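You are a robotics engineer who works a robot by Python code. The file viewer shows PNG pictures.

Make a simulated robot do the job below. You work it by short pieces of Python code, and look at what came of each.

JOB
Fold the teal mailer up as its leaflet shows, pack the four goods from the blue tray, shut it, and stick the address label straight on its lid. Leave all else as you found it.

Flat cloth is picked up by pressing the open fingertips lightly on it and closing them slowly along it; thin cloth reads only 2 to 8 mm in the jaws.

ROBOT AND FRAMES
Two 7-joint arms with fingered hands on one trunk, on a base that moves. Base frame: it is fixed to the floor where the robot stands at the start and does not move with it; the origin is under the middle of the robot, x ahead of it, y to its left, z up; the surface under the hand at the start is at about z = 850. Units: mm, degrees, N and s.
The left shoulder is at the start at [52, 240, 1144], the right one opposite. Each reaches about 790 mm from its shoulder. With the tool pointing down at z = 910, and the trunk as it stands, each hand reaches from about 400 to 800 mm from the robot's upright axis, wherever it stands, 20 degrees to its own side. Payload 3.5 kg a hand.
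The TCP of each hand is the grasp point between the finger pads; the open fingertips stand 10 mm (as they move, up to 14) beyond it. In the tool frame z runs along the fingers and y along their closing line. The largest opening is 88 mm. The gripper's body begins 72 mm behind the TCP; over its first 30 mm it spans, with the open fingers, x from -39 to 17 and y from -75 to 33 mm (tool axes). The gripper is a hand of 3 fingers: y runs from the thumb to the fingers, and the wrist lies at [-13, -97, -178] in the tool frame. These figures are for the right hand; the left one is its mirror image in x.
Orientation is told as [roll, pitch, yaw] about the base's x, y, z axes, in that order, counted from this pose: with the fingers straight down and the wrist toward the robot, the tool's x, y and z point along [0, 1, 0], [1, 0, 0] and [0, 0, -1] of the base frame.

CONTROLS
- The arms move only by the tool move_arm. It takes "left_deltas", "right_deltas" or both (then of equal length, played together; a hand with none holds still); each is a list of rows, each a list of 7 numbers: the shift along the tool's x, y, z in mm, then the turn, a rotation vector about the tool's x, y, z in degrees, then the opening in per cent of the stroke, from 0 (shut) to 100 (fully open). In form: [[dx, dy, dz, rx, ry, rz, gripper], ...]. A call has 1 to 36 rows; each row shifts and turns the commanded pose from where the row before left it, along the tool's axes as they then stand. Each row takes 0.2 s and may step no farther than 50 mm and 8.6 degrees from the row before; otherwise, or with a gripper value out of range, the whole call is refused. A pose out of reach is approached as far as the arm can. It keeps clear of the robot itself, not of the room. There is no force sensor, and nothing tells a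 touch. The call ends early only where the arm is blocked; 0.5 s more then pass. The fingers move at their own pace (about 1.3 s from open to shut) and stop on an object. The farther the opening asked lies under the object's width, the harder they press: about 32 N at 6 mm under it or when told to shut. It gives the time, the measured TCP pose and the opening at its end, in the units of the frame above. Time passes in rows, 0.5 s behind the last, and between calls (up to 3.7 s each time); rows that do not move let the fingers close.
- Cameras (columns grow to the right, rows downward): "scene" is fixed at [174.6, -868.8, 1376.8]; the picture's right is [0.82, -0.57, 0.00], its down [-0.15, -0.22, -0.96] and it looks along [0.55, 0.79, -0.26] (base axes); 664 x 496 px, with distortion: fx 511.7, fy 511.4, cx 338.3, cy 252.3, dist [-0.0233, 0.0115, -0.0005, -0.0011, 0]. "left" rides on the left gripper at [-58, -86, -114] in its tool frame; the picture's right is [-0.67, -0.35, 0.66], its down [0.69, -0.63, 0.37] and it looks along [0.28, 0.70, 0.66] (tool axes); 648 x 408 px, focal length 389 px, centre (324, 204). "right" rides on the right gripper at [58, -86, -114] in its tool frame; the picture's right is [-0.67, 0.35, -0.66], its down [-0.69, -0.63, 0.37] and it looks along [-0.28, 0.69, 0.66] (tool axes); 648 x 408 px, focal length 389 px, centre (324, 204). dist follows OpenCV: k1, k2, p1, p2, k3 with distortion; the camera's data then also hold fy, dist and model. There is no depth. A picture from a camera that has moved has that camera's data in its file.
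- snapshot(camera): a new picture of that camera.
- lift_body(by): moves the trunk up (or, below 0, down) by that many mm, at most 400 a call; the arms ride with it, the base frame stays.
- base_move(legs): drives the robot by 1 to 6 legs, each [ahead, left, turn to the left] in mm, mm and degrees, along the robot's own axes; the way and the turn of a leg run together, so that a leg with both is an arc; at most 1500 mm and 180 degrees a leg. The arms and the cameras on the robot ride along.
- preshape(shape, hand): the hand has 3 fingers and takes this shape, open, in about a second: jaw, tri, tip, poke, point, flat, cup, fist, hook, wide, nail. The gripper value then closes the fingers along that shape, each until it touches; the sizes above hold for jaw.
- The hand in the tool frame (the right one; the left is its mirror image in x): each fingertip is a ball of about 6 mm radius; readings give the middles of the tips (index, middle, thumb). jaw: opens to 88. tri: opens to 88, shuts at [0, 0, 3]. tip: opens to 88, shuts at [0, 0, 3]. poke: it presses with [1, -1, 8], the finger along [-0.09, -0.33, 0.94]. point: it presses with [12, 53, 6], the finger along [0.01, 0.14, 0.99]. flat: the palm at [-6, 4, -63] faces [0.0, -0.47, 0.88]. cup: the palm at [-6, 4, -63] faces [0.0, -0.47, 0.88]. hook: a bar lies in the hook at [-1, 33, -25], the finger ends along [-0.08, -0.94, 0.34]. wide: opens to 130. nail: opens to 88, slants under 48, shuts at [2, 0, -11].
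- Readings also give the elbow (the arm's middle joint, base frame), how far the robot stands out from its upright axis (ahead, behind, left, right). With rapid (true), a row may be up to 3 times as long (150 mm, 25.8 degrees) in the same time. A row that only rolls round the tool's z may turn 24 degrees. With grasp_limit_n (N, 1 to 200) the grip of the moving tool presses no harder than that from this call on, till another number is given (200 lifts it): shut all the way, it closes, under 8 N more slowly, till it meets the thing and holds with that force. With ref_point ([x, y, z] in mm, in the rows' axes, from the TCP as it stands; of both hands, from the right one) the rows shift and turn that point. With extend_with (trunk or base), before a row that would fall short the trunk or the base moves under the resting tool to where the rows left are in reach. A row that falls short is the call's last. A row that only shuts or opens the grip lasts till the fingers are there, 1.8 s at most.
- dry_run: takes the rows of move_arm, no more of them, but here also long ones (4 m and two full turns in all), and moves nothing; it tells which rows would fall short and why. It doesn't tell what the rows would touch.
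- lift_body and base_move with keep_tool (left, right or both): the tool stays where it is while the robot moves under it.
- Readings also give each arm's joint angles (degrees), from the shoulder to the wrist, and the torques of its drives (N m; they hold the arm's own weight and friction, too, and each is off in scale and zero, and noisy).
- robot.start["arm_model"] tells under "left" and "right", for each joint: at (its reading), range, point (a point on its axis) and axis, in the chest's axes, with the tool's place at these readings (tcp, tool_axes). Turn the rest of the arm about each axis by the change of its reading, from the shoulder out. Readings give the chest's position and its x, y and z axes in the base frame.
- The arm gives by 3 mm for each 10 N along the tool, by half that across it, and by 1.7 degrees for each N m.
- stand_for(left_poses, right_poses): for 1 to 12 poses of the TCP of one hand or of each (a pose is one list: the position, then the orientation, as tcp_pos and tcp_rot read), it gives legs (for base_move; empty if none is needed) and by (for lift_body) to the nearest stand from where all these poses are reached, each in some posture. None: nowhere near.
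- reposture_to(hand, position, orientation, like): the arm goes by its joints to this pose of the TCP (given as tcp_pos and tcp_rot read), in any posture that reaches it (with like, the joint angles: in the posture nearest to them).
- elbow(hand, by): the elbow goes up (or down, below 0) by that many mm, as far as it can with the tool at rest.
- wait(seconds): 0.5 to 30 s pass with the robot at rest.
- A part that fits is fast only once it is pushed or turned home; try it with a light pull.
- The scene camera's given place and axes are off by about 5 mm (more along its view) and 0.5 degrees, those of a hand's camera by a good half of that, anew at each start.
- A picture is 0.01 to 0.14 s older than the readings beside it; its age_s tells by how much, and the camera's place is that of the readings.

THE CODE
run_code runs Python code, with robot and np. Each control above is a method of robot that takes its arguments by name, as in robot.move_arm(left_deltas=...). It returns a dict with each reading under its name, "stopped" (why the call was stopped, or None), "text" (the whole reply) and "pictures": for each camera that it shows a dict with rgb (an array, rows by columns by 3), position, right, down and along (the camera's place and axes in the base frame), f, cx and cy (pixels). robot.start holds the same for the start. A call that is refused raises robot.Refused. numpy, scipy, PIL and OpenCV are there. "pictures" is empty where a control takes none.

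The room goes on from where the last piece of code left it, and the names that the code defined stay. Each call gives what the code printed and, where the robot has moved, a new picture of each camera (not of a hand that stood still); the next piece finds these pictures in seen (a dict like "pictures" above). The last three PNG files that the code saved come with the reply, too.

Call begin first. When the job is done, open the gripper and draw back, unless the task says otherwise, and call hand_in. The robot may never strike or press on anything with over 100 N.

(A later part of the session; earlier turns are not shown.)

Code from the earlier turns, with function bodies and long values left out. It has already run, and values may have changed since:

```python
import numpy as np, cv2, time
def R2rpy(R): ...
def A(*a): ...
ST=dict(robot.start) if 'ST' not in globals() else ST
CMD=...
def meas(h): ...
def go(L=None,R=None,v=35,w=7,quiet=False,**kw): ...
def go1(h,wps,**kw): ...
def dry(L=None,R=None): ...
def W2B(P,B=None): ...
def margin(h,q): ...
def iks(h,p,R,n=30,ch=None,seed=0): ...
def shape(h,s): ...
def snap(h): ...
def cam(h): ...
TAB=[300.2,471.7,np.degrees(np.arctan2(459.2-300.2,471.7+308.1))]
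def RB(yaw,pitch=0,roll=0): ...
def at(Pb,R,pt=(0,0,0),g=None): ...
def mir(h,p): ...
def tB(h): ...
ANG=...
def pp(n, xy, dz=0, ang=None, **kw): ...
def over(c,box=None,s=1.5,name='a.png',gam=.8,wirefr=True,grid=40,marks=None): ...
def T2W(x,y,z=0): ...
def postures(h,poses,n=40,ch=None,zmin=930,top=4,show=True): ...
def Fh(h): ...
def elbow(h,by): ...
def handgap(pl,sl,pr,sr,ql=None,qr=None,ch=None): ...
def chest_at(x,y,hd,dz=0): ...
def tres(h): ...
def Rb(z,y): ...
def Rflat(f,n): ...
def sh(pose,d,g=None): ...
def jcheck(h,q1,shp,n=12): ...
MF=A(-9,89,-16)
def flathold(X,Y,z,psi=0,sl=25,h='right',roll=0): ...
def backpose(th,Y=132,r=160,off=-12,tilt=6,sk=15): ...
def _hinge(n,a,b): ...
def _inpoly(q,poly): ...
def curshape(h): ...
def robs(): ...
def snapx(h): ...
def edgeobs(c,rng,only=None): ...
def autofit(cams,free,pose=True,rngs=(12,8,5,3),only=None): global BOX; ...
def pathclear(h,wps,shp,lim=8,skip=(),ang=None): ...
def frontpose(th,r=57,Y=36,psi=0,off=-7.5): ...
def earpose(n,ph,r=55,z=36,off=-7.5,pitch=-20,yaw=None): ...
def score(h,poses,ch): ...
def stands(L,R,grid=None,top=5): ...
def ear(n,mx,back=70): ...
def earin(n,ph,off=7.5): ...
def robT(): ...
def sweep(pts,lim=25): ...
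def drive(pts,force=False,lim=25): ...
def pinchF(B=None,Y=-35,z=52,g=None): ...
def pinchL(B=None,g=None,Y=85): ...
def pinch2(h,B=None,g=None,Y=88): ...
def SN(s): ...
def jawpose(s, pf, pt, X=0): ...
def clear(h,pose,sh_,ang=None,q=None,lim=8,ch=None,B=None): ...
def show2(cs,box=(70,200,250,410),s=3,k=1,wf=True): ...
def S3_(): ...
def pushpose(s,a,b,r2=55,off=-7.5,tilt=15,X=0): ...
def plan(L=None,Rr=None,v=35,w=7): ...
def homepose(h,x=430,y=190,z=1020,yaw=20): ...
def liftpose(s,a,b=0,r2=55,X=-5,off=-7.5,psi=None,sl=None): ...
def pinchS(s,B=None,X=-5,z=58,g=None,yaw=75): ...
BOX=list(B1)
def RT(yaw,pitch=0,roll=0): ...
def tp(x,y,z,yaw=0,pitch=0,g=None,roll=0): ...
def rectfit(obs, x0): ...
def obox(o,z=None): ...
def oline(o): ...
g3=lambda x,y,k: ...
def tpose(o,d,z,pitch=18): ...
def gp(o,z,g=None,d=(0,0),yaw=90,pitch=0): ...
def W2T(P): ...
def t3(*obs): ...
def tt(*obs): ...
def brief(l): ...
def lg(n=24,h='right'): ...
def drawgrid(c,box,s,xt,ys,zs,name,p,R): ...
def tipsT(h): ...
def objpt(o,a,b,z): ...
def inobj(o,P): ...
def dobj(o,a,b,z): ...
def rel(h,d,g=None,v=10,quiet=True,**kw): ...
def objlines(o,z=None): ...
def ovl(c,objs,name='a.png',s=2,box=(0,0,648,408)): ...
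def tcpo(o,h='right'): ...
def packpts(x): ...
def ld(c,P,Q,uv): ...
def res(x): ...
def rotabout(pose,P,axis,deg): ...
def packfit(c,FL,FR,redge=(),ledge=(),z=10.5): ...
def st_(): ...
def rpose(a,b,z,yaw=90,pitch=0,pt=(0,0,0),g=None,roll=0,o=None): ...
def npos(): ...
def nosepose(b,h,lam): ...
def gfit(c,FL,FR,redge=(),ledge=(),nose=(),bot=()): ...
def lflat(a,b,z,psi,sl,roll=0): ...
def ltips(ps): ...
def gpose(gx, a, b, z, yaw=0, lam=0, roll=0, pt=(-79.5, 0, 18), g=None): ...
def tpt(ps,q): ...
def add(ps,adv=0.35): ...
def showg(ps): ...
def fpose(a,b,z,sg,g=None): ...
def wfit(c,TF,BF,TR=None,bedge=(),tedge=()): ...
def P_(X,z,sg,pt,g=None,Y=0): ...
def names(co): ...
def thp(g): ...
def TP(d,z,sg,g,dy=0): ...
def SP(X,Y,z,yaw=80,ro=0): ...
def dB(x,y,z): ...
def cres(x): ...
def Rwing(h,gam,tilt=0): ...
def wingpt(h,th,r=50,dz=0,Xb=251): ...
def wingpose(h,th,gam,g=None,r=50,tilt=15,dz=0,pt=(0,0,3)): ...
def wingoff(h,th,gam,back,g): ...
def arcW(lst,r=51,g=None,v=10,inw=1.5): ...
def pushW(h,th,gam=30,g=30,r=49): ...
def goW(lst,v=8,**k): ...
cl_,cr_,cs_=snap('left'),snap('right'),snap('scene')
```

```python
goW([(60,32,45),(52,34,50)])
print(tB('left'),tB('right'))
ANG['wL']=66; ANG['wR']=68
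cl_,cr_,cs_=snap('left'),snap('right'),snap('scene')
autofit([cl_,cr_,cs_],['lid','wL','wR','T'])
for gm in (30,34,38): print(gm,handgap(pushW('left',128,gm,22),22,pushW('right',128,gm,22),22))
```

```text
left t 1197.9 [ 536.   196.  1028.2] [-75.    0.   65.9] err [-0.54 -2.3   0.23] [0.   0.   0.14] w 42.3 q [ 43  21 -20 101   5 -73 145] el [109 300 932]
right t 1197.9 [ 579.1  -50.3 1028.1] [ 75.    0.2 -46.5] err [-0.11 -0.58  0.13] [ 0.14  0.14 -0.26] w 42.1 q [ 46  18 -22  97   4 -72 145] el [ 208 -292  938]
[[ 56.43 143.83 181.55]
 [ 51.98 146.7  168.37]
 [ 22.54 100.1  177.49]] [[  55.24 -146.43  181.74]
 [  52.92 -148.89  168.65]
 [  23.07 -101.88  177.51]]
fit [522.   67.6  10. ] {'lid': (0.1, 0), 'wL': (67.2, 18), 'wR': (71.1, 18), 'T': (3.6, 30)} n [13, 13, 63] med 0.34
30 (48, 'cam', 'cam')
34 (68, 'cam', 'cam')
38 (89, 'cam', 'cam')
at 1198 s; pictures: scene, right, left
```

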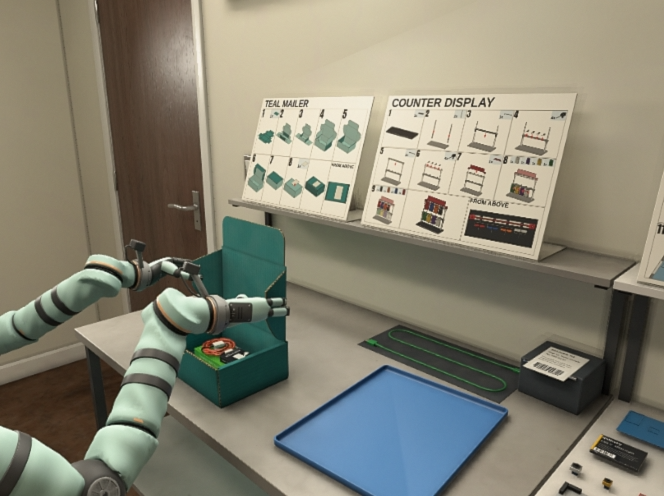

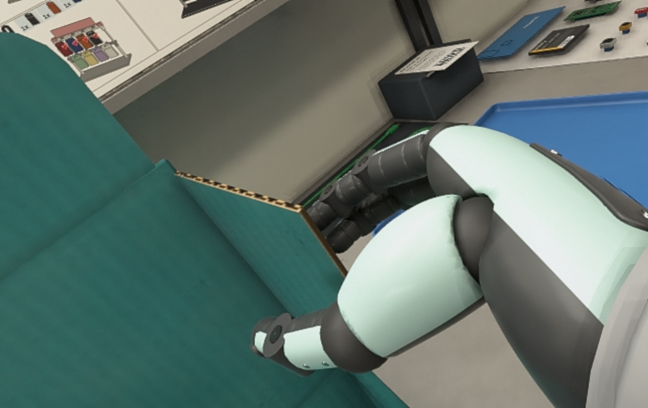

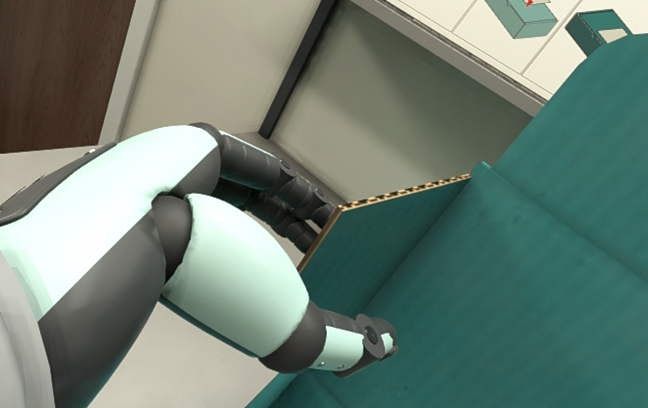

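```python
print(dry([pushW('left',*a) for a in [(70,32,30),(90,32,26,47),(122,32,24,47)]],[pushW('right',*a) for a in [(70,32,30),(90,32,26,47),(122,32,24,47)]]))
goW([(70,32,30,47),(80,32,26,47),(90,32,26,47),(100,32,26,47),(110,32,26,47),(118,32,26,47)])
print(tB('left'),tB('right'))
ANG['wL']=118; ANG['wR']=120
cl_,cr_,cs_=snap('left'),snap('right'),snap('scene')
autofit([cl_,cr_,cs_],['lid','wL','wR','T'])
over(cl_,None,1.2,'a.png'); over(cr_,None,1.2,'b.png'); over(cs_,(130,190,390,420),3,'c.png')
```

```text
every row is in reach
left fingertips at the last pose, as now bent (base frame): [[557.0, 175.0, 1034.0], [552.0, 177.0, 1020.0], [533.0, 125.0, 1029.0]]
right fingertips at the last pose, as now bent (base frame): [[590.0, -23.0, 1033.0], [588.0, -26.0, 1020.0], [552.0, 16.0, 1029.0]]
left t 1200.1 [ 538.3  153.2 1031.5] [-74.9   0.2  68. ] err [-1.59 -1.26  2.8 ] [-0.15  0.17 -0.  ] w 23.6 q [ 46  14 -22  98  -1 -78 148] el [123 261 933]
right t 1200.1 [ 569.    -8.1 1029.4] [ 74.9   0.4 -48. ] err [ 0.47 -0.14  0.7 ] [ 0.23  0.34 -0.  ] w 24.2 q [ 49  12 -25  94  -2 -77 149] el [ 207 -255  935]
[[ 45.77  95.68 185.34]
 [ 40.8   96.38 172.6 ]
 [ 23.79  64.35 180.63]] [[ 47.78 -96.54 183.17]
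 [ 42.19 -97.34 170.6 ]
 [ 24.51 -66.24 179.04]]
fit [517.9  64.9  10.6] {'lid': (-2.5, 0), 'wL': (117.6, 16), 'wR': (119.3, 16), 'T': (2.3, 29)} n [11, 13, 61] med 0.31
at 1200 s; pictures: scene, right, left, a.png, b.png, c.png
```

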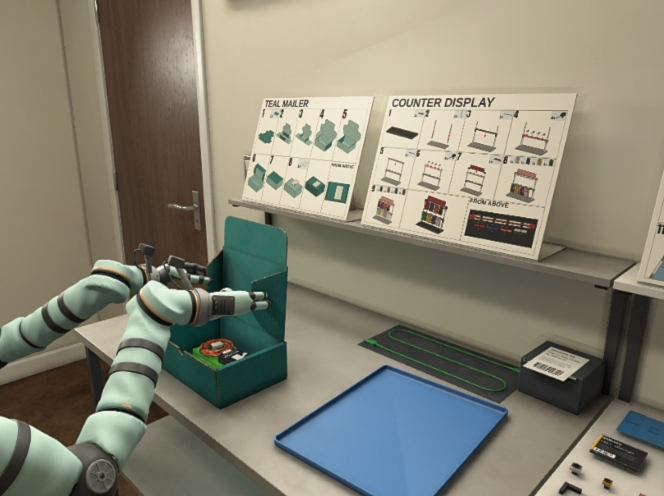

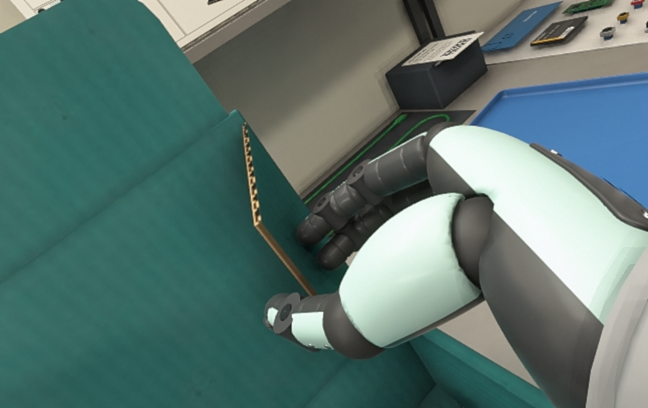

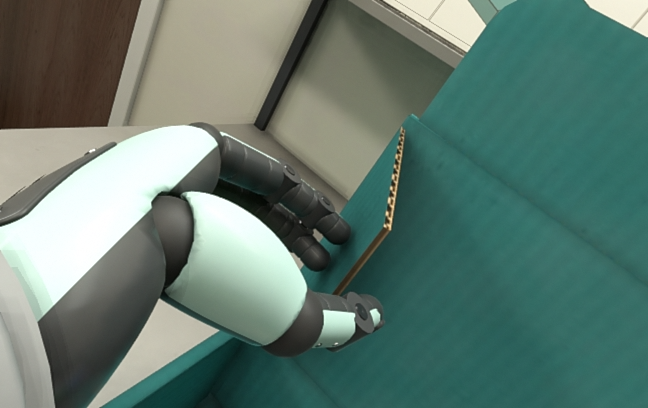

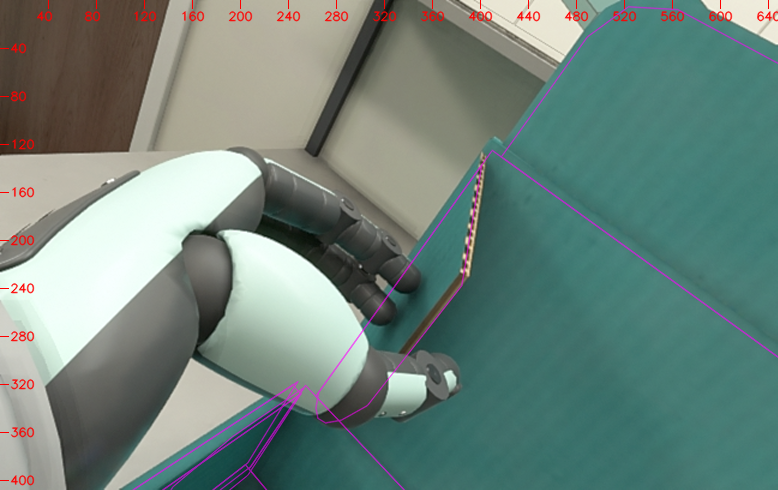

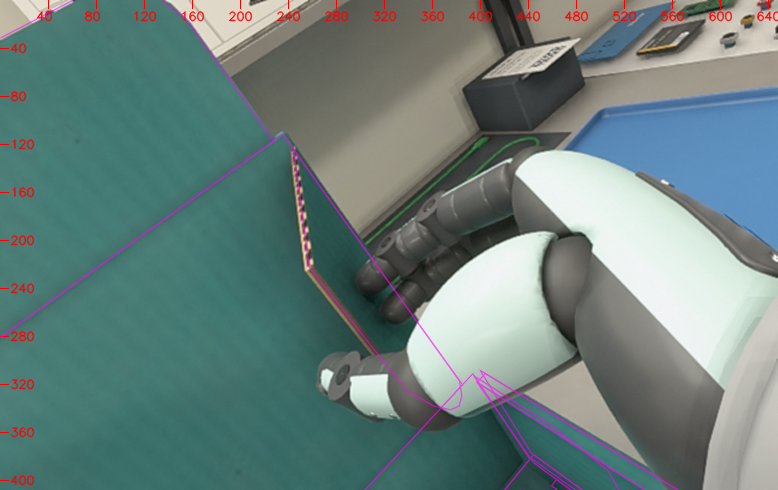

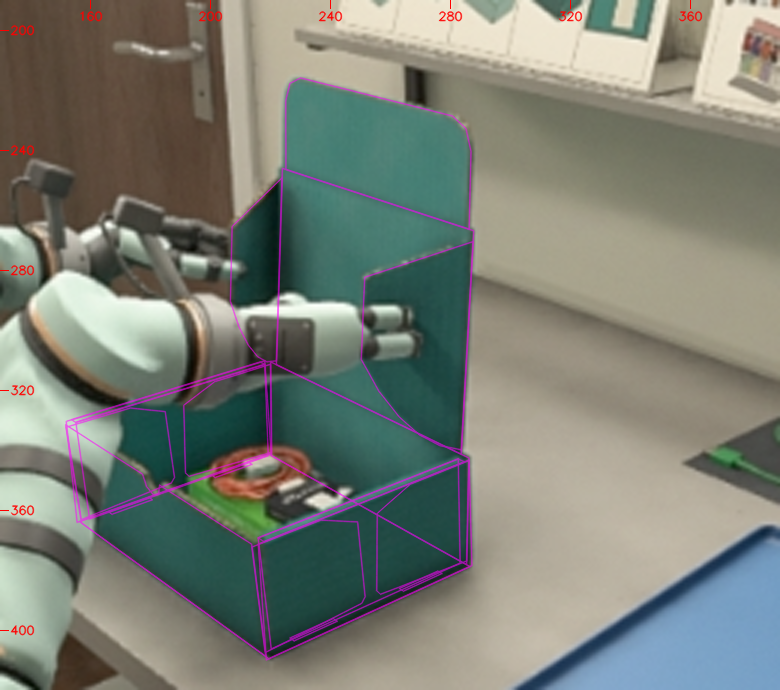

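```python
go(L=[sh(CMD['left'],(2.2,-4.0,0))],R=[sh(CMD['right'],(1.8,3.2,0))],v=4,quiet=True)
cl_,cr_,cs_=snap('left'),snap('right'),snap('scene'); ANG['wL']+=5; ANG['wR']+=4
autofit([cl_,cr_,cs_],['lid','wL','wR','T'])
goW([(112,32,26,47),(100,32,26,47),(88,32,30,47),(78,32,40,47),(70,32,45,47)])
ANG['wL']=83; ANG['wR']=84
cl_,cr_,cs_=snap('left'),snap('right'),snap('scene')
autofit([cl_,cr_,cs_],['lid','wL','wR','T'])
over(cl_,None,1.2,'a.png'); over(cr_,None,1.2,'b.png'); over(cs_,(130,190,390,420),3,'c.png')
```

```text
fit [518.3  65.5  10.7] {'lid': (-6.0, 0), 'wL': (121.9, 16), 'wR': (121.6, 15), 'T': (4.4, 29)} n [11, 14, 58] med 0.31
left t 1203.7 [ 536.8  184.4 1032.7] [-75.    0.1  68.5] err [-1.62 -0.97  0.93] [-0.09  0.04 -0.21] w 37.8 q [ 45  18 -20 100   2 -78 147] el [118 279 930]
right t 1203.7 [ 579.5  -38.3 1032.6] [ 74.9   0.3 -47.5] err [-1.32  0.54  0.83] [ 0.15  0.28 -0.21] w 38.7 q [ 48  16 -23  96   2 -74 147] el [ 214 -278  940]
fit [524.1  64.8  11.1] {'lid': (-4.8, 0), 'wL': (80.2, 18), 'wR': (83.6, 18), 'T': (2.8, 30)} n [12, 12, 64] med 0.31
at 1204 s; pictures: scene, right, left, a.png, b.png, c.png
```

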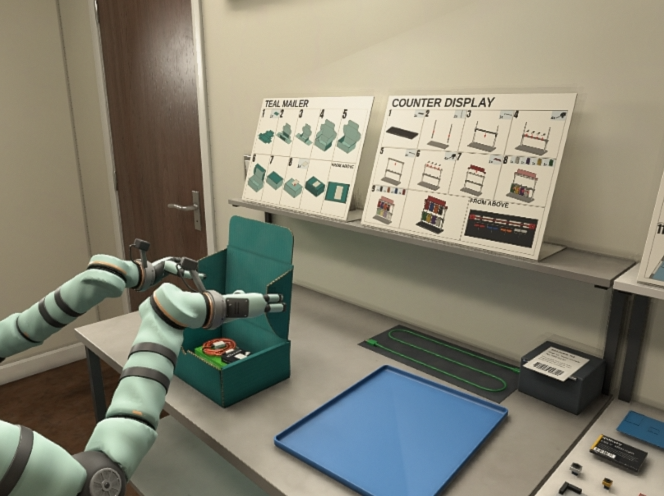

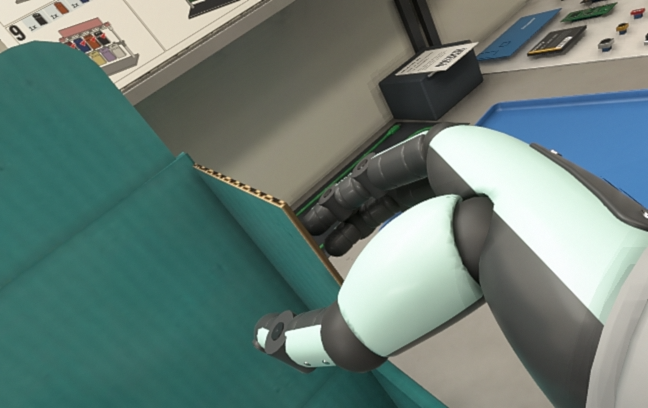

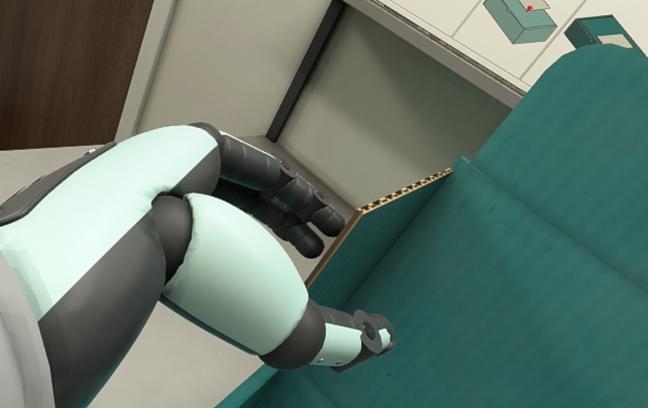

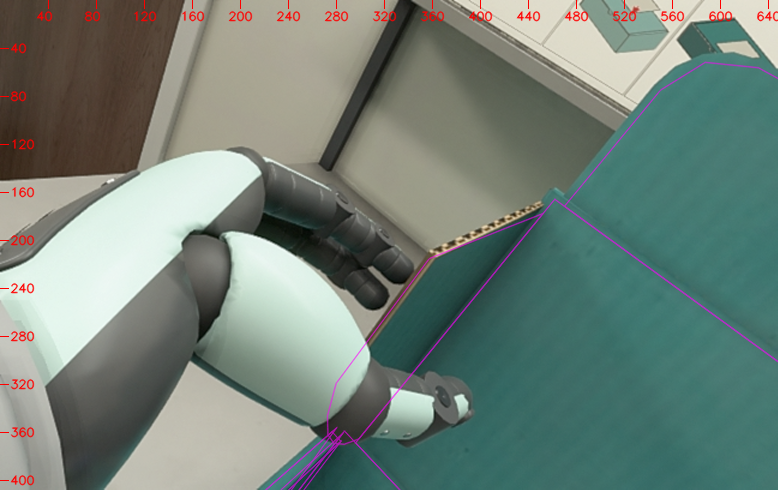

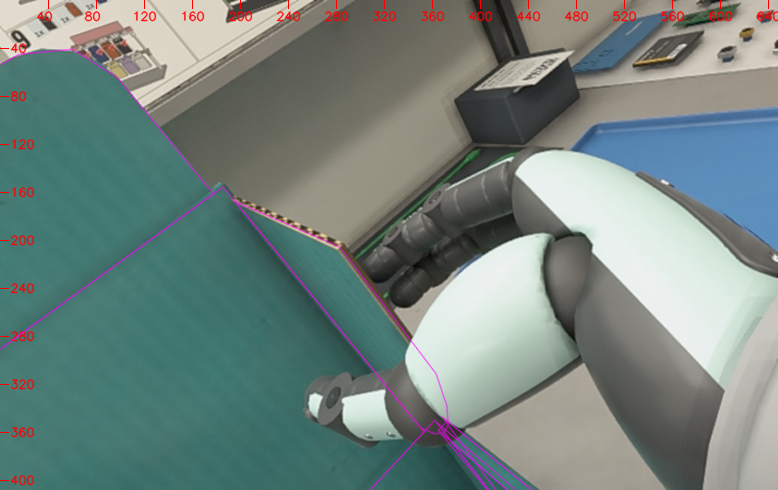

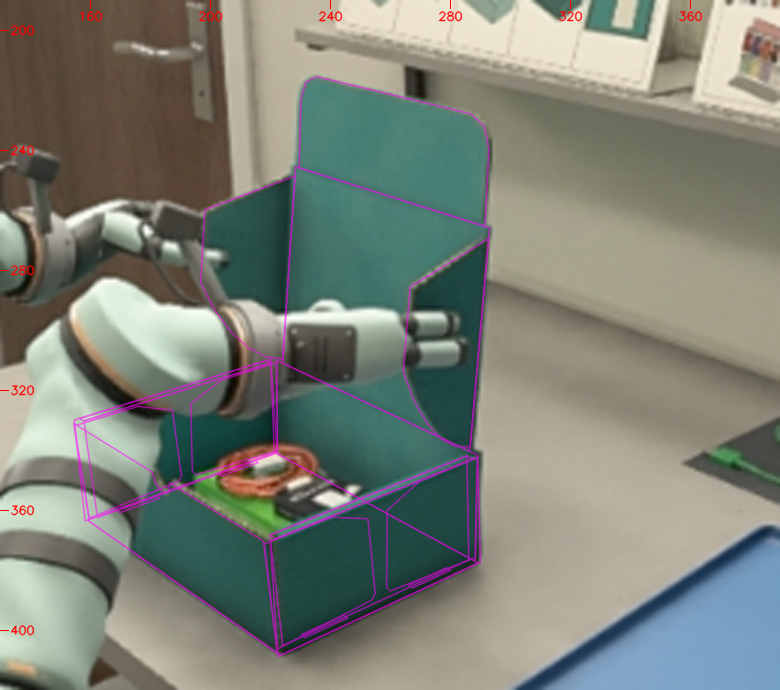

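```python
def goW2(lst,dl,dr,v=8): go(L=[pushW('left',a[0]+dl*(a[0]>105),*a[1:]) for a in lst],R=[pushW('right',a[0]+dr*(a[0]>105),*a[1:]) for a in lst],v=v,w=4)
goW2([(80,32,30,48),(90,32,26,48),(100,32,26,48),(110,32,26,48),(118,32,26,48),(124,32,26,48)],3,0)
print(tB('left'),tB('right'))
ANG['wL']=126; ANG['wR']=124
cl_,cr_,cs_=snap('left'),snap('right'),snap('scene')
autofit([cl_,cr_,cs_],['lid','wL','wR','T'])
goW([(112,32,26,47),(100,32,26,47),(88,32,30,47),(78,32,40,47),(72,32,45,47)])
ANG['wL']=85; ANG['wR']=85
cl_,cr_,cs_=snap('left'),snap('right'),snap('scene')
autofit([cl_,cr_,cs_],['lid','wL','wR','T'])
```

```text
left t 1205.8 [ 550.7  145.5 1032.7] [-74.9   0.2  69.1] err [-1.44 -1.23  1.3 ] [-0.15  0.16  0.04] w 23.8 q [ 48  13 -23  94  -3 -79 150] el [132 252 937]
right t 1205.8 [ 579.3   -3.2 1032.7] [ 74.8   0.3 -47.2] err [-0.96 -0.24  1.13] [ 0.08  0.35 -0.26] w 23.5 q [ 51  13 -25  92  -1 -75 149] el [ 213 -253  946]
[[ 54.93  86.89 187.11]
 [ 51.9   88.72 172.84]
 [ 32.91  58.06 182.26]] [[ 55.98 -91.11 186.01]
 [ 50.77 -91.43 173.28]
 [ 33.01 -60.61 182.49]]
fit [525.5  64.7  11.6] {'lid': (-6.8, 0), 'wL': (126.3, 16), 'wR': (121.3, 15), 'T': (3.9, 31)} n [13, 14, 63] med 0.34
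left t 1208.0 [ 544.2  183.4 1034.4] [-75.   -0.2  69.5] err [-0.46 -0.22  2.12] [ 0.19 -0.07 -0.15] w 37.4 q [ 46  17 -20  98   0 -77 148] el [122 278 931]
right t 1208.0 [ 589.4  -37.4 1033.7] [ 74.8   0.4 -46.6] err [-0.75 -0.41  1.42] [ 0.15  0.42 -0.25] w 38.3 q [ 49  18 -23  94   4 -72 146] el [ 218 -282  947]
fit [528.2  67.8  10.3] {'lid': (-5.2, 0), 'wL': (86.9, 21), 'wR': (86.7, 22), 'T': (3.7, 31)} n [17, 17, 65] med 0.35
at 1208 s; pictures: scene, right, left
```

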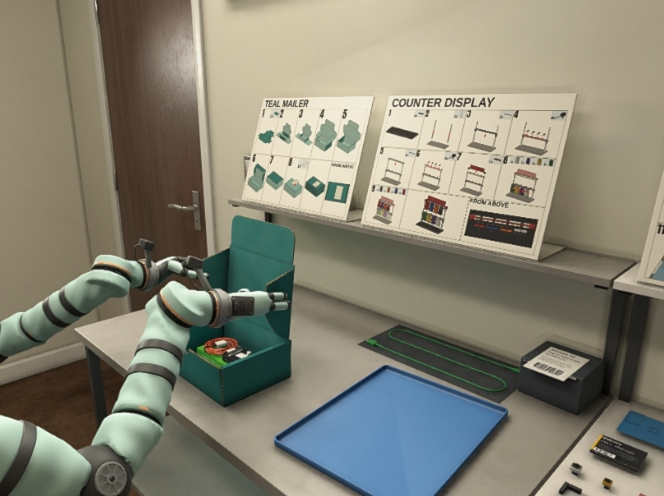

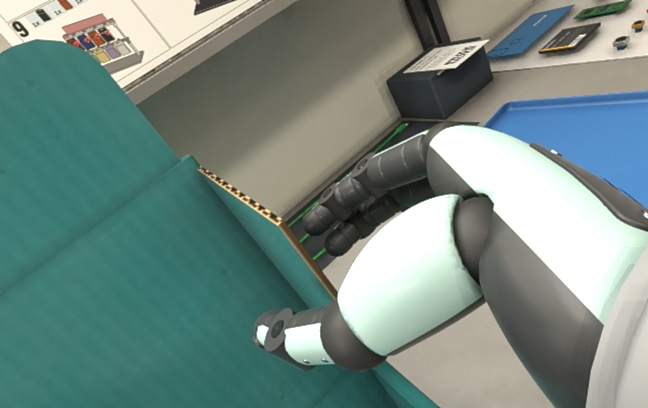

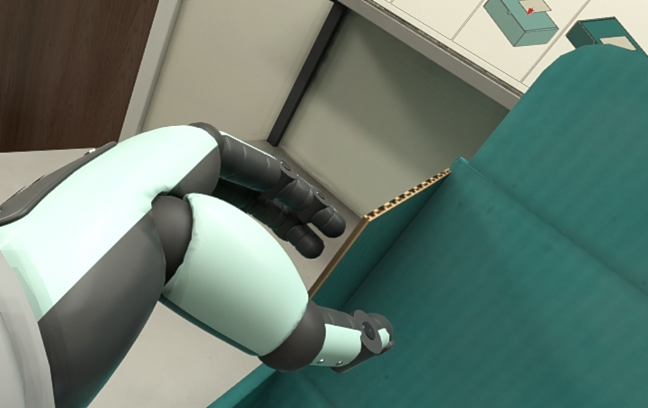

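```python
go(L=[sh(CMD['left'],(-60,0,0)),sh(CMD['left'],(-110,70,30))],R=[sh(CMD['right'],(-60,0,0)),sh(CMD['right'],(-110,-70,30))],v=20)
cl_,cr_,cs_=snap('left'),snap('right'),snap('scene')
autofit([cl_,cr_,cs_],['lid','wL','wR','T','F'])
def tuckpinch(T,l,pitch,Y=0,r=52,g=None,yaw=0): return at(pp('T',(310.2+r,Y),0,T=T,lid=l),RB(yaw,pitch),(0,0,3),g)
def corner(l,T,Y=0,rt=42,rf=26,ot=7.6,of=7.6):
    a=pp('T',(310.2+rt,Y),-ot,T=T,lid=l); b=pp('lid',(310.2-rf,Y),-of,lid=l); d=b-a; n=np.linalg.norm(d)
    return at((a+b)/2,RB(0,-np.degrees(np.arctan2(d[2],d[0]))),(0,0,2.5),float((n/2-6.5)/0.435))
def backstop(Y=30,z=52,yaw=15,sl=20,off=0):
    f=A(-np.sin(np.radians(yaw)),-np.cos(np.radians(yaw)),-np.tan(np.radians(sl)))
    P=pp('B',(78.7+z,Y),-7.6-off)
    return at(P,Rflat(f,[-1,0,0]),mir('left',MF))
for l,T in [(0,70),(0,90),(30,90),(60,100),(70,100)]:
    p=corner(l,T); print(l,T,W2B(p[0],BOX).round(),R2rpy(p[1]).round(),round(p[2]))
RT_=[tuckpinch(0,0,-15)[:2],tuckpinch(50,4,-42)[:2],tuckpinch(96,8,-68)[:2]]
RC_=[corner(0,85,rf=16)[:2],corner(30,90)[:2],corner(68,100)[:2]]
LB_=[sh(backstop(),(30,120,40))[:2],backstop()[:2]]
grid=[(x,y,hd) for x in (-400,-350,-300) for y in (-450,-350,-250,-150) for hd in (-45,-30,-15,0)]
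o=stands(LB_,RT_,grid,top=8); o=stands(LB_,RC_,grid,top=8)
```

```text
left t 1210.1 [ 422.2  232.1 1061.9] [-75.   -0.2  69.5] err [-1.76 -0.82 -0.38] [ 0.19 -0.07 -0.15] w 38.0 q [ 30  22 -12 129  13 -92 142] el [ 47 311 896]
right t 1210.1 [ 494.1 -125.8 1061.5] [ 74.8   0.4 -46.5] err [-0.27 -0.34 -0.78] [ 0.15  0.42 -0.15] w 38.4 q [ 34  24 -14 124  18 -88 141] el [ 161 -345  910]
fit [529.8  67.8  10.7] {'lid': (-5.2, 0), 'wL': (86.0, 20), 'wR': (85.1, 25), 'T': (5.0, 29), 'F': (85.2, 9)} n [16, 20, 71] med 0.31
0 70 [ 79.  -0. 233.] [-0. 50. 11.] 60
0 90 [ 76.  -0. 226.] [ 0. 37. 11.] 54
30 90 [  3.   0. 203.] [ 0.  7. 11.] 54
60 100 [-45.  -0. 144.] [  0. -29.  11.] 50
70 100 [-55.  -0. 121.] [  0. -39.  11.] 50
[(10, 10, 16, -300, -150, -30), (8, 13, 8, -300, -150, -15), (7, 7, 23, -300, -150, -45), (7, 7, 23, -350, -150, -30), (3, 3, 20, -350, -250, -15), (3, 3, 17, -300, -250, -30), (3, 3, 11, -350, -150, -45), (3, 3, 10, -300, -250, -15)]
[(3, 3, 4, -350, -250, -15), (-51, 13, -51, -300, -150, -15), (-51, 3, -51, -300, -250, -15), (-51, 3, -51, -300, -250, -30), (-52, 10, -52, -300, -150, -30), (-55, 7, -55, -350, -150, -30), (-56, 7, -56, -300, -150, -45), (-60, 3, -60, -350, -150, -45)]
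at 1210 s; pictures: scene, right, left
```

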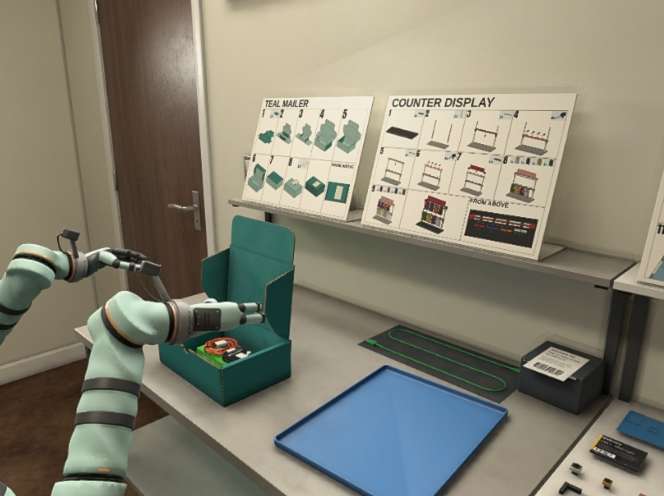

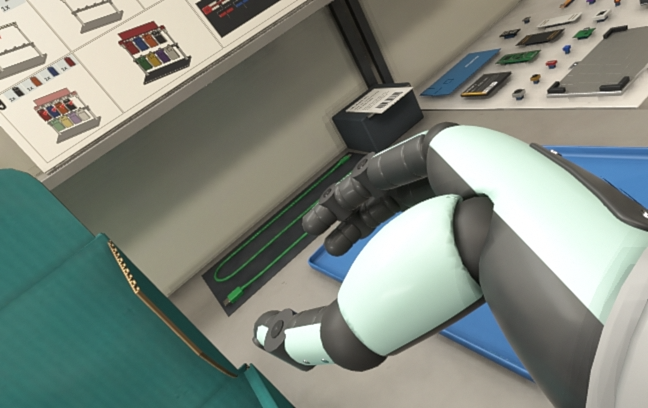

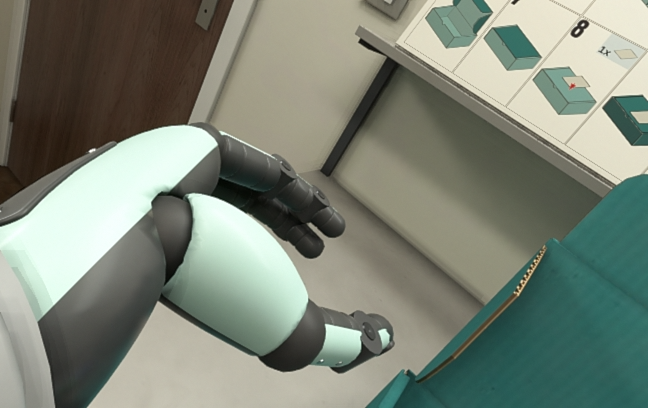

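```python
def lidpush(l,pitch,g=100,Y=0,rf=18,of=7.6): return at(pp('lid',(310.2-rf,Y),-of,lid=l),RB(0,pitch),(-2,6.5+0.435*g,2.5),g)
RC_=[lidpush(-5,0)[:2],lidpush(30,0)[:2],lidpush(64,0)[:2],corner(66,100)[:2],corner(80,95)[:2]]
grid=[(x,y,hd) for x in (-340,-300) for y in (-350,-280,-210,-140) for hd in (-40,-28,-15)]
for kw in [dict(Y=40,yaw=8,sl=20),dict(Y=40,yaw=8,sl=35),dict(Y=50,yaw=5,sl=10)]:
    LB_=[sh(backstop(**kw),(30,120,40))[:2],backstop(**kw)[:2]]
    print(kw, clear('left',backstop(**kw),'flat'))
    o=stands(LB_,RC_,grid,top=5)
```

```text
{'Y': 40, 'yaw': 8, 'sl': 20} ['thumb-lid -6', 'thumb-wL -10', 'index-B -3', 'index-lid -2', 'index-wL 5', 'middle-B -1', 'palm-B 8', 'palm-lid 4', 'palm-wL 4']
[(16, 17, 16, -300, -140, -40), (16, 16, 16, -340, -140, -28), (13, 13, 20, -340, -140, -40), (11, 19, 11, -300, -140, -28), (9, 10, 9, -300, -210, -28)]
{'Y': 40, 'yaw': 8, 'sl': 35} ['thumb-lid -4', 'thumb-wL -11', 'index-B -3', 'index-lid -3', 'middle-B -1', 'middle-lid 4', 'palm-lid -3', 'palm-wL -3']
[(17, 17, 20, -340, -140, -40), (16, 21, 16, -340, -140, -28), (16, 20, 16, -300, -140, -40), (12, 13, 12, -340, -210, -28), (11, 23, 11, -300, -140, -28)]
{'Y': 50, 'yaw': 5, 'sl': 10} ['thumb-lid -3', 'thumb-wL -7', 'index-B -3', 'index-lid -2', 'index-beL 5', 'index-sL 7', 'index-wL 1', 'middle-B -1', 'middle-beL 8', 'palm-B 8', 'palm-sL 8']
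[(15, 15, 16, -300, -140, -40), (15, 15, 16, -340, -140, -28), (12, 12, 20, -340, -140, -40), (11, 17, 11, -300, -140, -28), (8, 15, 8, -340, -140, -15)]
at 1210 s; pictures: none, as the robot has not moved
```

```python
def backstop(Y=40,z=50,yaw=15,sl=20,off=0,roll=0):
    f=A(-np.sin(np.radians(yaw)),-np.cos(np.radians(yaw)),-np.tan(np.radians(sl)))
    P=pp('B',(78.7+z,Y),-7.6-off)
    return at(P,Rflat(f,[-np.cos(np.radians(roll)),0,np.sin(np.radians(roll))]),mir('left',MF))
sts=[(-340,-140,-35),(-320,-100,-35),(-320,-180,-35),(-320,-60,-45)]
chs=[chest_at(*T2W(s[0],s[1])[:2],TAB[2]+s[2]) for s in sts]
for s,ch in zip(sts,chs): print(s,score('right',RC_,ch),score('right',RT_,ch))
for yaw in (15,25):
  for sl in (10,30):
    for roll in (0,20,35):
        b=backstop(yaw=yaw,sl=sl,roll=roll); cc_=[x for x in clear('left',b,'flat') if not x.startswith(('index-B','middle-B'))]
        print(yaw,sl,roll,cc_,[round(score('left',[sh(b,(30,120,40))[:2],b[:2]],ch)) for ch in chs])
```

```text
(-340, -140, -35) 18.011672023470737 26.5007093021253
(-320, -100, -35) 20.612755885322542 27.238640775798103
(-320, -180, -35) 12.471149110588954 20.372465150020957
(-320, -60, -45) 15.97828423672026 16.383892973907482
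15 10 0 ['thumb-lid -3', 'thumb-wL -2', 'index-lid 2'] [3, 8, 3, 10]
15 10 20 ['index-lid 7'] [3, 4, 3, 6]
15 10 35 [] [3, 3, 3, 4]
15 30 0 ['thumb-lid -8', 'thumb-wL -7', 'index-lid -0'] [9, 15, 6, 17]
15 30 20 ['thumb-lid 1', 'thumb-wL 1', 'index-lid 5'] [7, 13, 4, 15]
15 30 35 ['thumb-lid 6', 'thumb-wL 6'] [7, 13, 3, 14]
25 10 0 ['thumb-lid 5', 'index-lid 3'] [-51, 3, -54, 3]
25 10 20 [] [-52, 3, -54, 3]
25 10 35 [] [-52, 3, -54, 3]
25 30 0 ['thumb-lid 1', 'thumb-wL 8', 'index-lid 2'] [3, 4, -50, 5]
25 30 20 ['index-lid 7'] [3, 3, -50, 3]
25 30 35 [] [3, 3, 3, 3]
at 1210 s; pictures: none, as the robot has not moved
```

```python
hr=homepose('right',420,250,1090,30); hl=homepose('left',420,250,1090,30)
print(pathclear('right',[hr],40), pathclear('left',[hl],40))
go(L=[hl],R=[hr])
print(ST['left_elbow'],ST['right_elbow'])
P=T2W(-320,-90); ch=chest_at(P[0],P[1],TAB[2]-38)
b=backstop(45,48,17,28,roll=35); print(clear('left',b,'flat'))
postures('left',[sh(b,(30,150,60))[:2],b[:2]],ch=ch); postures('right',RT_,ch=ch); postures('right',RC_,ch=ch)
print(sweep([(-560,-420,-3),(-560,-90,-38),(-320,-90,-38)],25))
```

```text
({}, 'margin 13') ({}, 'margin 9')
left t 1214.1 [ 270.4  265.5 1091.2] [ -0.1  -0.3 -21.4] err [-1.73 -0.73  1.2 ] [-0.2  -0.24  0.1 ] w 38.1 q [ 46  81  -8 128 118 -98  56] el [   1  493 1144]
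right t 1214.1 [ 344.6 -228.2 1090. ] [ 0.3 -0.2 38.7] err [-1.44  0.07  0.  ] [0.36 0.03 0.2 ] w 38.4 q [ 48  84 -11 129 118 -93  55] el [ 146 -532 1157]
[0.9, 493.0, 1144.4] [145.6, -531.7, 1157.4]
['middle-B -1']
left 24 [  35.   50.   -1.   81.  -93.  103. -148.] m 24 [398. 625. 989.] -> [  47.   32.  -13.   68. -101.   90. -146.] [413. 515. 966.]
left 24 [  36.   54.   -7.   81.  -85.   98. -148.] m 24 [ 401.  639. 1005.] -> [  48.   36.  -19.   68.  -93.   85. -145.] [421. 527. 977.]
left 24 [  35.   49.   -0.   81.  -95.  104. -148.] m 24 [397. 622. 986.] -> [  47.   31.  -11.   68. -103.   91. -146.] [412. 513. 964.]
left 24 [  35.   47.    2.   81.  -99.  107. -148.] m 24 [396. 615. 980.] -> [  46.   29.   -9.   68. -106.   93. -146.] [409. 507. 959.]
right 21 [104.  29. -64.  62.  92. -64.  40.] m 39 [ 232.  -64. 1216.] -> [ 51.  32. -41. 104. -21. -28.  83.] [ 113. -119.  972.]
right 21 [ 99.  25. -52.  61.  86. -71.  40.] m 39 [ 238.  -59. 1190.] -> [ 48.  27. -35. 104. -12. -25.  67.] [110. -98. 949.]
right 20 [111.  31. -78.  62. 100. -55.  39.] m 38 [ 225.  -62. 1247.] -> [ 58.  38. -51. 105. -29. -34. 103.] [ 119. -143. 1008.]
right 19 [112.  31. -81.  62. 102. -53.  38.] m 38 [ 223.  -61. 1254.] -> [ 60.  40. -53. 105. -30. -36. 107.] [ 121. -148. 1018.]
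right 19 [ 97.  25. -57.  61.  95. -82.  42.] m 27 [ 239.  -59. 1175.] -> [ 41.  42. -46. 116.   7. -38.  66.] [  43. -149.  961.]
right 16 [105.  29. -75.  62. 106. -70.  40.] m 26 [ 233.  -62. 1216.] -> [ 53.  51. -62. 117.  -6. -42.  93.] [  64. -180. 1020.]
right 15 [ 92.  20. -45.  61.  87. -90.  43.] m 27 [ 244.  -48. 1147.] -> [ 34.  34. -36. 116.  18. -39.  45.] [  32. -114.  922.]
right 12 [114.  30. -91.  62. 117. -59.  36.] m 26 [ 228.  -52. 1253.] -> [ 66.  55. -77. 117. -13. -47. 113.] [  86. -192. 1072.]
{}
at 1214 s; pictures: scene, right, left
```

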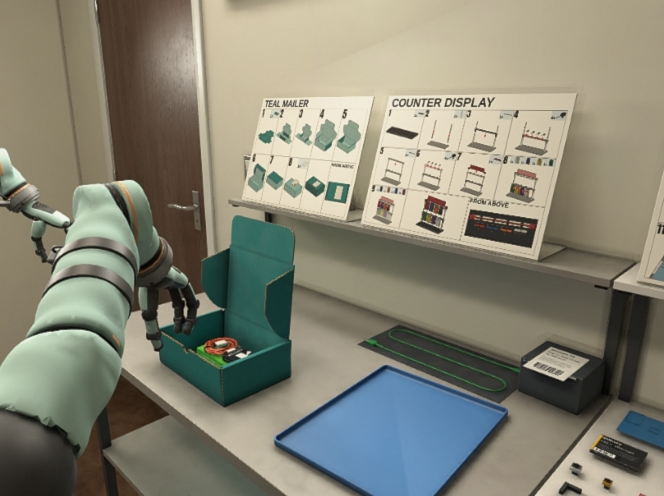

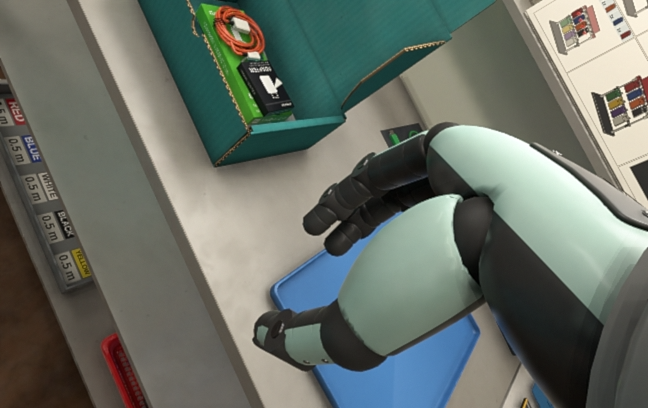

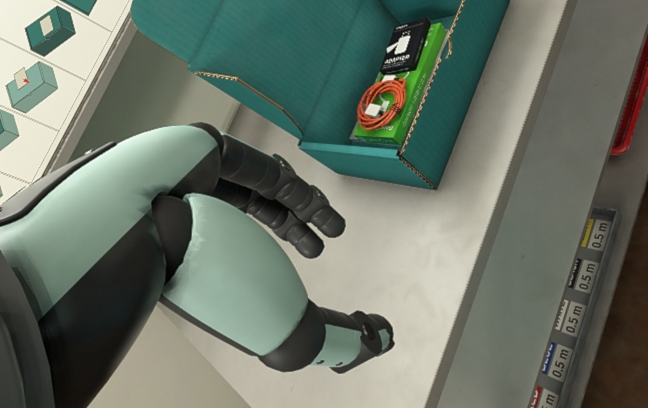

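```python
cams=[cam('left'),cam('right'),cam('scene')]
ANG['lid']=-2; ANG['B']=84
autofit(cams,['lid','wL','wR','T','F','B'])
drive([(-520,-420,-3),(-520,-90,-38),(-320,-90,-38)])
b=backstop(45,48,17,28,roll=35)
wl_=[sh(b,(-60,260,130)),sh(b,(30,150,60)),sh(b,(15,0,0))]
print(pathclear('left',wl_,'flat'))
print(dry(wl_,None))
postures('left',[w[:2] for w in wl_],top=10)
```

```text
fit [527.9  66.4  10.6] {'lid': (-2.7, 0), 'wL': (87.0, 26), 'wR': (86.4, 23), 'T': (2.5, 29), 'F': (86.9, 29), 'B': (85.0, 0)} n [48, 33, 77] med 0.25
robot (table) [-317.53  -93.75  -37.52] [476.0, 262.0, 590.0, 589.0]
({}, 'no track')
every row is in reach
left fingertips at the last pose, as now bent (base frame): [[592.0, 148.0, 956.0], [584.0, 153.0, 946.0], [568.0, 180.0, 989.0]]
left 23 [  10.   61.   20.  109.  -79.  101. -136.] m 23 [ 317.  727. 1008.] -> [  51.   34.  -19.   62.  -94.   88. -149.] [425. 516. 988.]
left 22 [  12.   57.   22.  109.  -84.  105. -135.] m 22 [319. 714. 992.] -> [  50.   32.  -15.   62.  -99.   91. -150.] [421. 510. 981.]
left 22 [  14.   53.   24.  109.  -89.  110. -134.] m 22 [321. 701. 978.] -> [  50.   30.  -12.   62. -103.   93. -150.] [417. 503. 976.]
left 22 [  14.   52.   24.  110.  -90.  111. -134.] m 22 [322. 698. 975.] -> [  49.   30.  -11.   62. -105.   94. -150.] [417. 501. 975.]
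left 21 [  15.   50.   25.  110.  -93.  113. -135.] m 21 [323. 690. 968.] -> [  49.   28.   -9.   62. -107.   96. -151.] [415. 498. 972.]
left 21 [   3.   78.   12.  109.  -56.   85. -144.] m 21 [ 312.  763. 1087.] -> [  54.   42.  -35.   62.  -75.   78. -150.] [ 439.  535. 1015.]
left 18 [  20.   41.   31.  110. -107.  127. -137.] m 18 [332. 650. 941.] -> [  49.   22.    2.   62. -121.  104. -154.] [404. 476. 961.]
left 17 [  22.   38.   33.  110. -113.  133. -139.] m 17 [335. 634. 933.] -> [  49.   20.    6.   62. -127.  108. -155.] [400. 466. 957.]
left 15 [  23.   36.   34.  110. -116.  136. -140.] m 16 [337. 626. 929.] -> [  49.   19.    8.   62. -130.  110. -156.] [399. 461. 956.]
left -0 [  -2.  104.   -4.  108.  -22.   75. -169.] m 3 [ 318.  757. 1214.] -> [  58.   46.  -46.   63.  -61.   73. -153.] [ 449.  543. 1038.]
at 1221 s; pictures: scene, right, left
```

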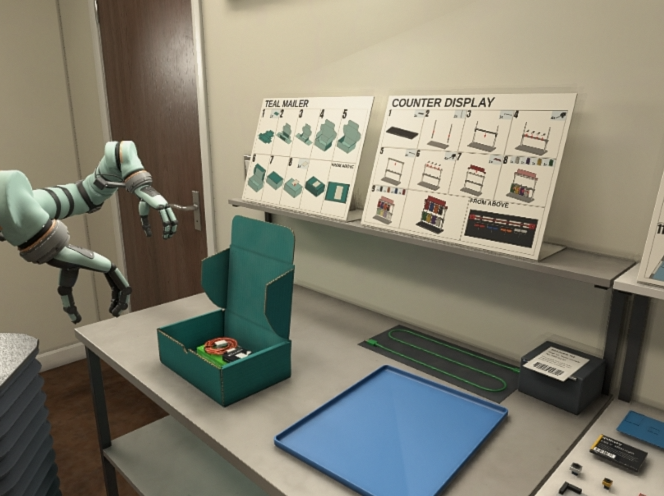

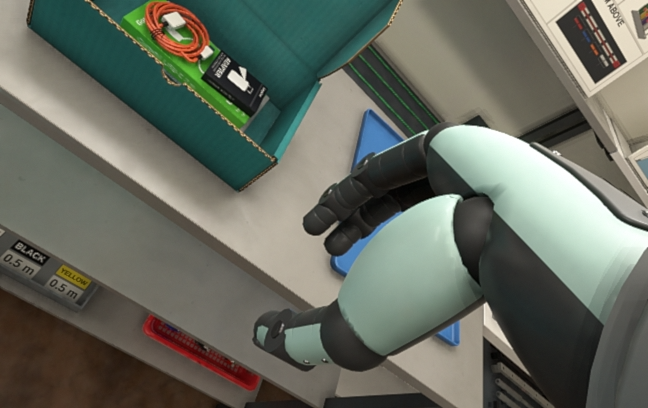

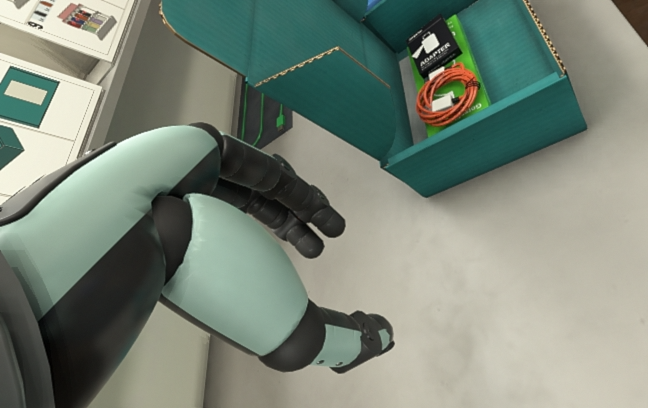

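```python
cams=[cam('left'),cam('right'),cam('scene')]
autofit(cams,['lid','wL','wR','T','F','B'])
for q,pts in iks('left',*backstop(45,48,17,28,roll=35)[:2],40,None)[:40]:
    if q[5]<0: print(q.round(),round(margin('left',q)),pts[3].round())
print(W2B(meas('left')[0],BOX), W2B(wl_[0][0],BOX))
```

```text
fit [527.2  65.1  10.4] {'lid': (-2.2, 0), 'wL': (87.9, 21), 'wR': (90.0, 23), 'T': (0.8, 27), 'F': (88.1, 24), 'B': (84.9, 0)} n [30, 27, 80] med 0.30
[  63.   -8.   61.   68.  103. -161.  115.] 3 [359. 335. 981.]
[ 103.    1.  144.   67.    1. -140.   52.] 3 [ 405.  298. 1151.]
[  86.   54. -105.   68. -145.  -62.   32.] 19 [ 476.  525. 1150.]
[  78.   55.  -90.   68. -161.  -61.   41.] 3 [ 472.  541. 1122.]
[ 102.   45. -139.   68. -107.  -75.   19.] 8 [ 475.  468. 1198.]
[ 48.  32. -16.  67. 134. -88.  86.] 30 [415. 516. 973.]
[ 102.   -0.  140.   67.    8. -144.   57.] 7 [ 401.  294. 1142.]
[  47.   16.   10.   67.  118. -111.   97.] 39 [386. 456. 944.]
[  63.   -8.   60.   68.  103. -159.  115.] 5 [359. 337. 979.]
[  78.   55.  -90.   68. -161.  -60.   40.] 3 [ 472.  541. 1123.]
[  78.   55.  -90.   68. -161.  -60.   41.] 3 [ 472.  541. 1122.]
[ 58.  48. -50.  68. 161. -68.  66.] 3 [ 449.  552. 1043.]
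[ 47.  26.  -5.  67. 127. -97.  91.] 37 [403. 494. 958.]
[  90.   53. -113.   68. -136.  -64.   28.] 28 [ 477.  514. 1163.]
[ 101.   -1.  139.   68.   10. -145.   58.] 8 [ 400.  293. 1140.]
[ 57.  47. -47.  68. 158. -69.  67.] 6 [ 447.  551. 1037.]
[ 21.77 295.27 240.4 ] [ -4.91 350.17 249.94]
at 1221 s; pictures: none, as the robot has not moved
```

```python
elbow('left',-120); shape('left','flat')
b=backstop(45,48,17,28,roll=35)
wl_=[sh(b,(-20,220,110)),sh(b,(30,150,60))]
print(pathclear('left',wl_,'flat'))
go1('left',wl_,v=30)
c=snap('left'); over(c,None,1.5,'a.png')
print(pathclear('left',[sh(b,(22,0,0))],'flat'))
```

```text
left t 1222.5 [ 494.6  358.9 1091. ] [ -0.2  -0.2 -55.7] err [-0.7 -0.5  0.6] [-0.2   0.11  0.1 ] w 38.1 q [  46   50    9  129  134 -150   83] el [ 425  606 1027]
({}, 'margin 7')
left t 1227.9 [ 567.5  315.1 1028.1] [-103.    44.6  -55.3] err [-0.69 -0.45 -1.81] [-0.24  0.09 -0.02] w 0.0 q [  36   42    6   80  147 -112  104] el [392 599 969]
({}, 'margin 17')
at 1228 s; pictures: scene, left, a.png
```

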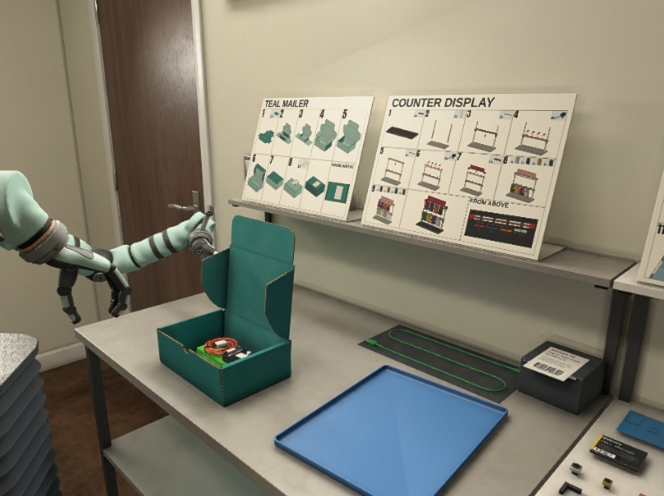

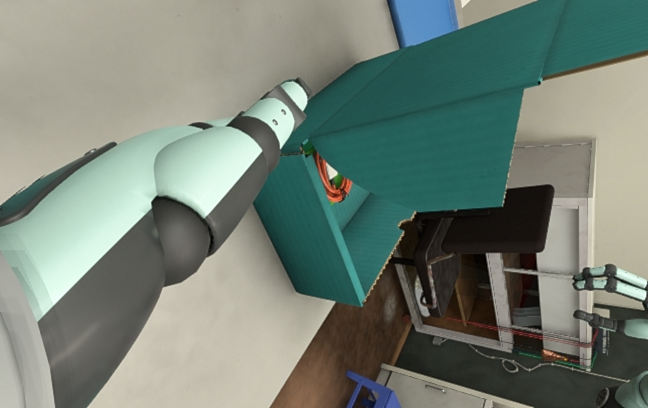

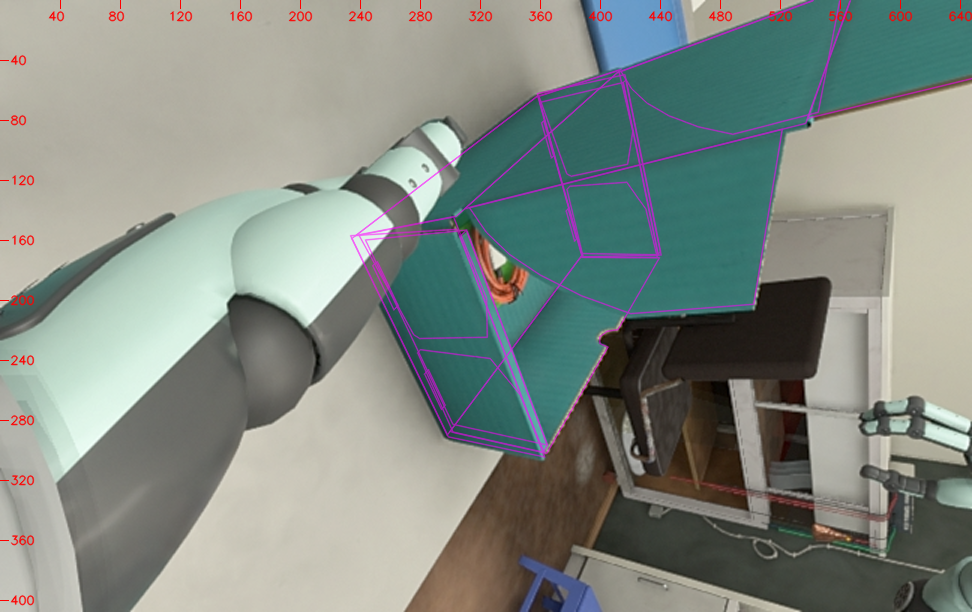

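```python
autofit(cams+[c],['lid','wL','wR','T','F','B'])
b=backstop(45,48,17,28,roll=35)
go1('left',[sh(b,(25,40,15)),sh(b,(20,0,0))],v=20); print(tB('left'), pp('B',(78.7+48,45),-7.6))
g0=tuckpinch(ANG['T'],ANG['lid'],-12,Y=15,g=35)
wr_=[sh(g0,(-200,0,40)),sh(g0,(-60,0,65)),sh(g0,(-3,0,55))]; wr_[0][1]=RB(0,-25)
print(pathclear('right',wr_,35)); print(dry(None,wr_))
```

```text
fit [526.9  66.1  10.4] {'lid': (-3.5, 0), 'wL': (87.7, 33), 'wR': (89.0, 23), 'T': (0.8, 29), 'F': (88.4, 32), 'B': (85.8, 0)} n [29, 31, 81, 31] med 0.35
left t 1230.7 [583.9 168.5 969.2] [-102.9   44.6  -55. ] err [-0.47  1.42 -0.9 ] [-0.2   0.03  0.2 ] w 0.0 q [  49   23    1   62  125 -103   91] el [406 481 963]
[[120.45  44.66  65.57]
 [109.89  46.58  47.8 ]
 [137.21  63.38 102.8 ]] [89.83 45.   48.71]
({}, 'margin 15')
every row is in reach
right fingertips at the last pose, as now bent (base frame): [[653.0, 109.0, 1194.0], [656.0, 95.0, 1194.0], [604.0, 95.0, 1184.0]]
at 1231 s; pictures: scene, left
```

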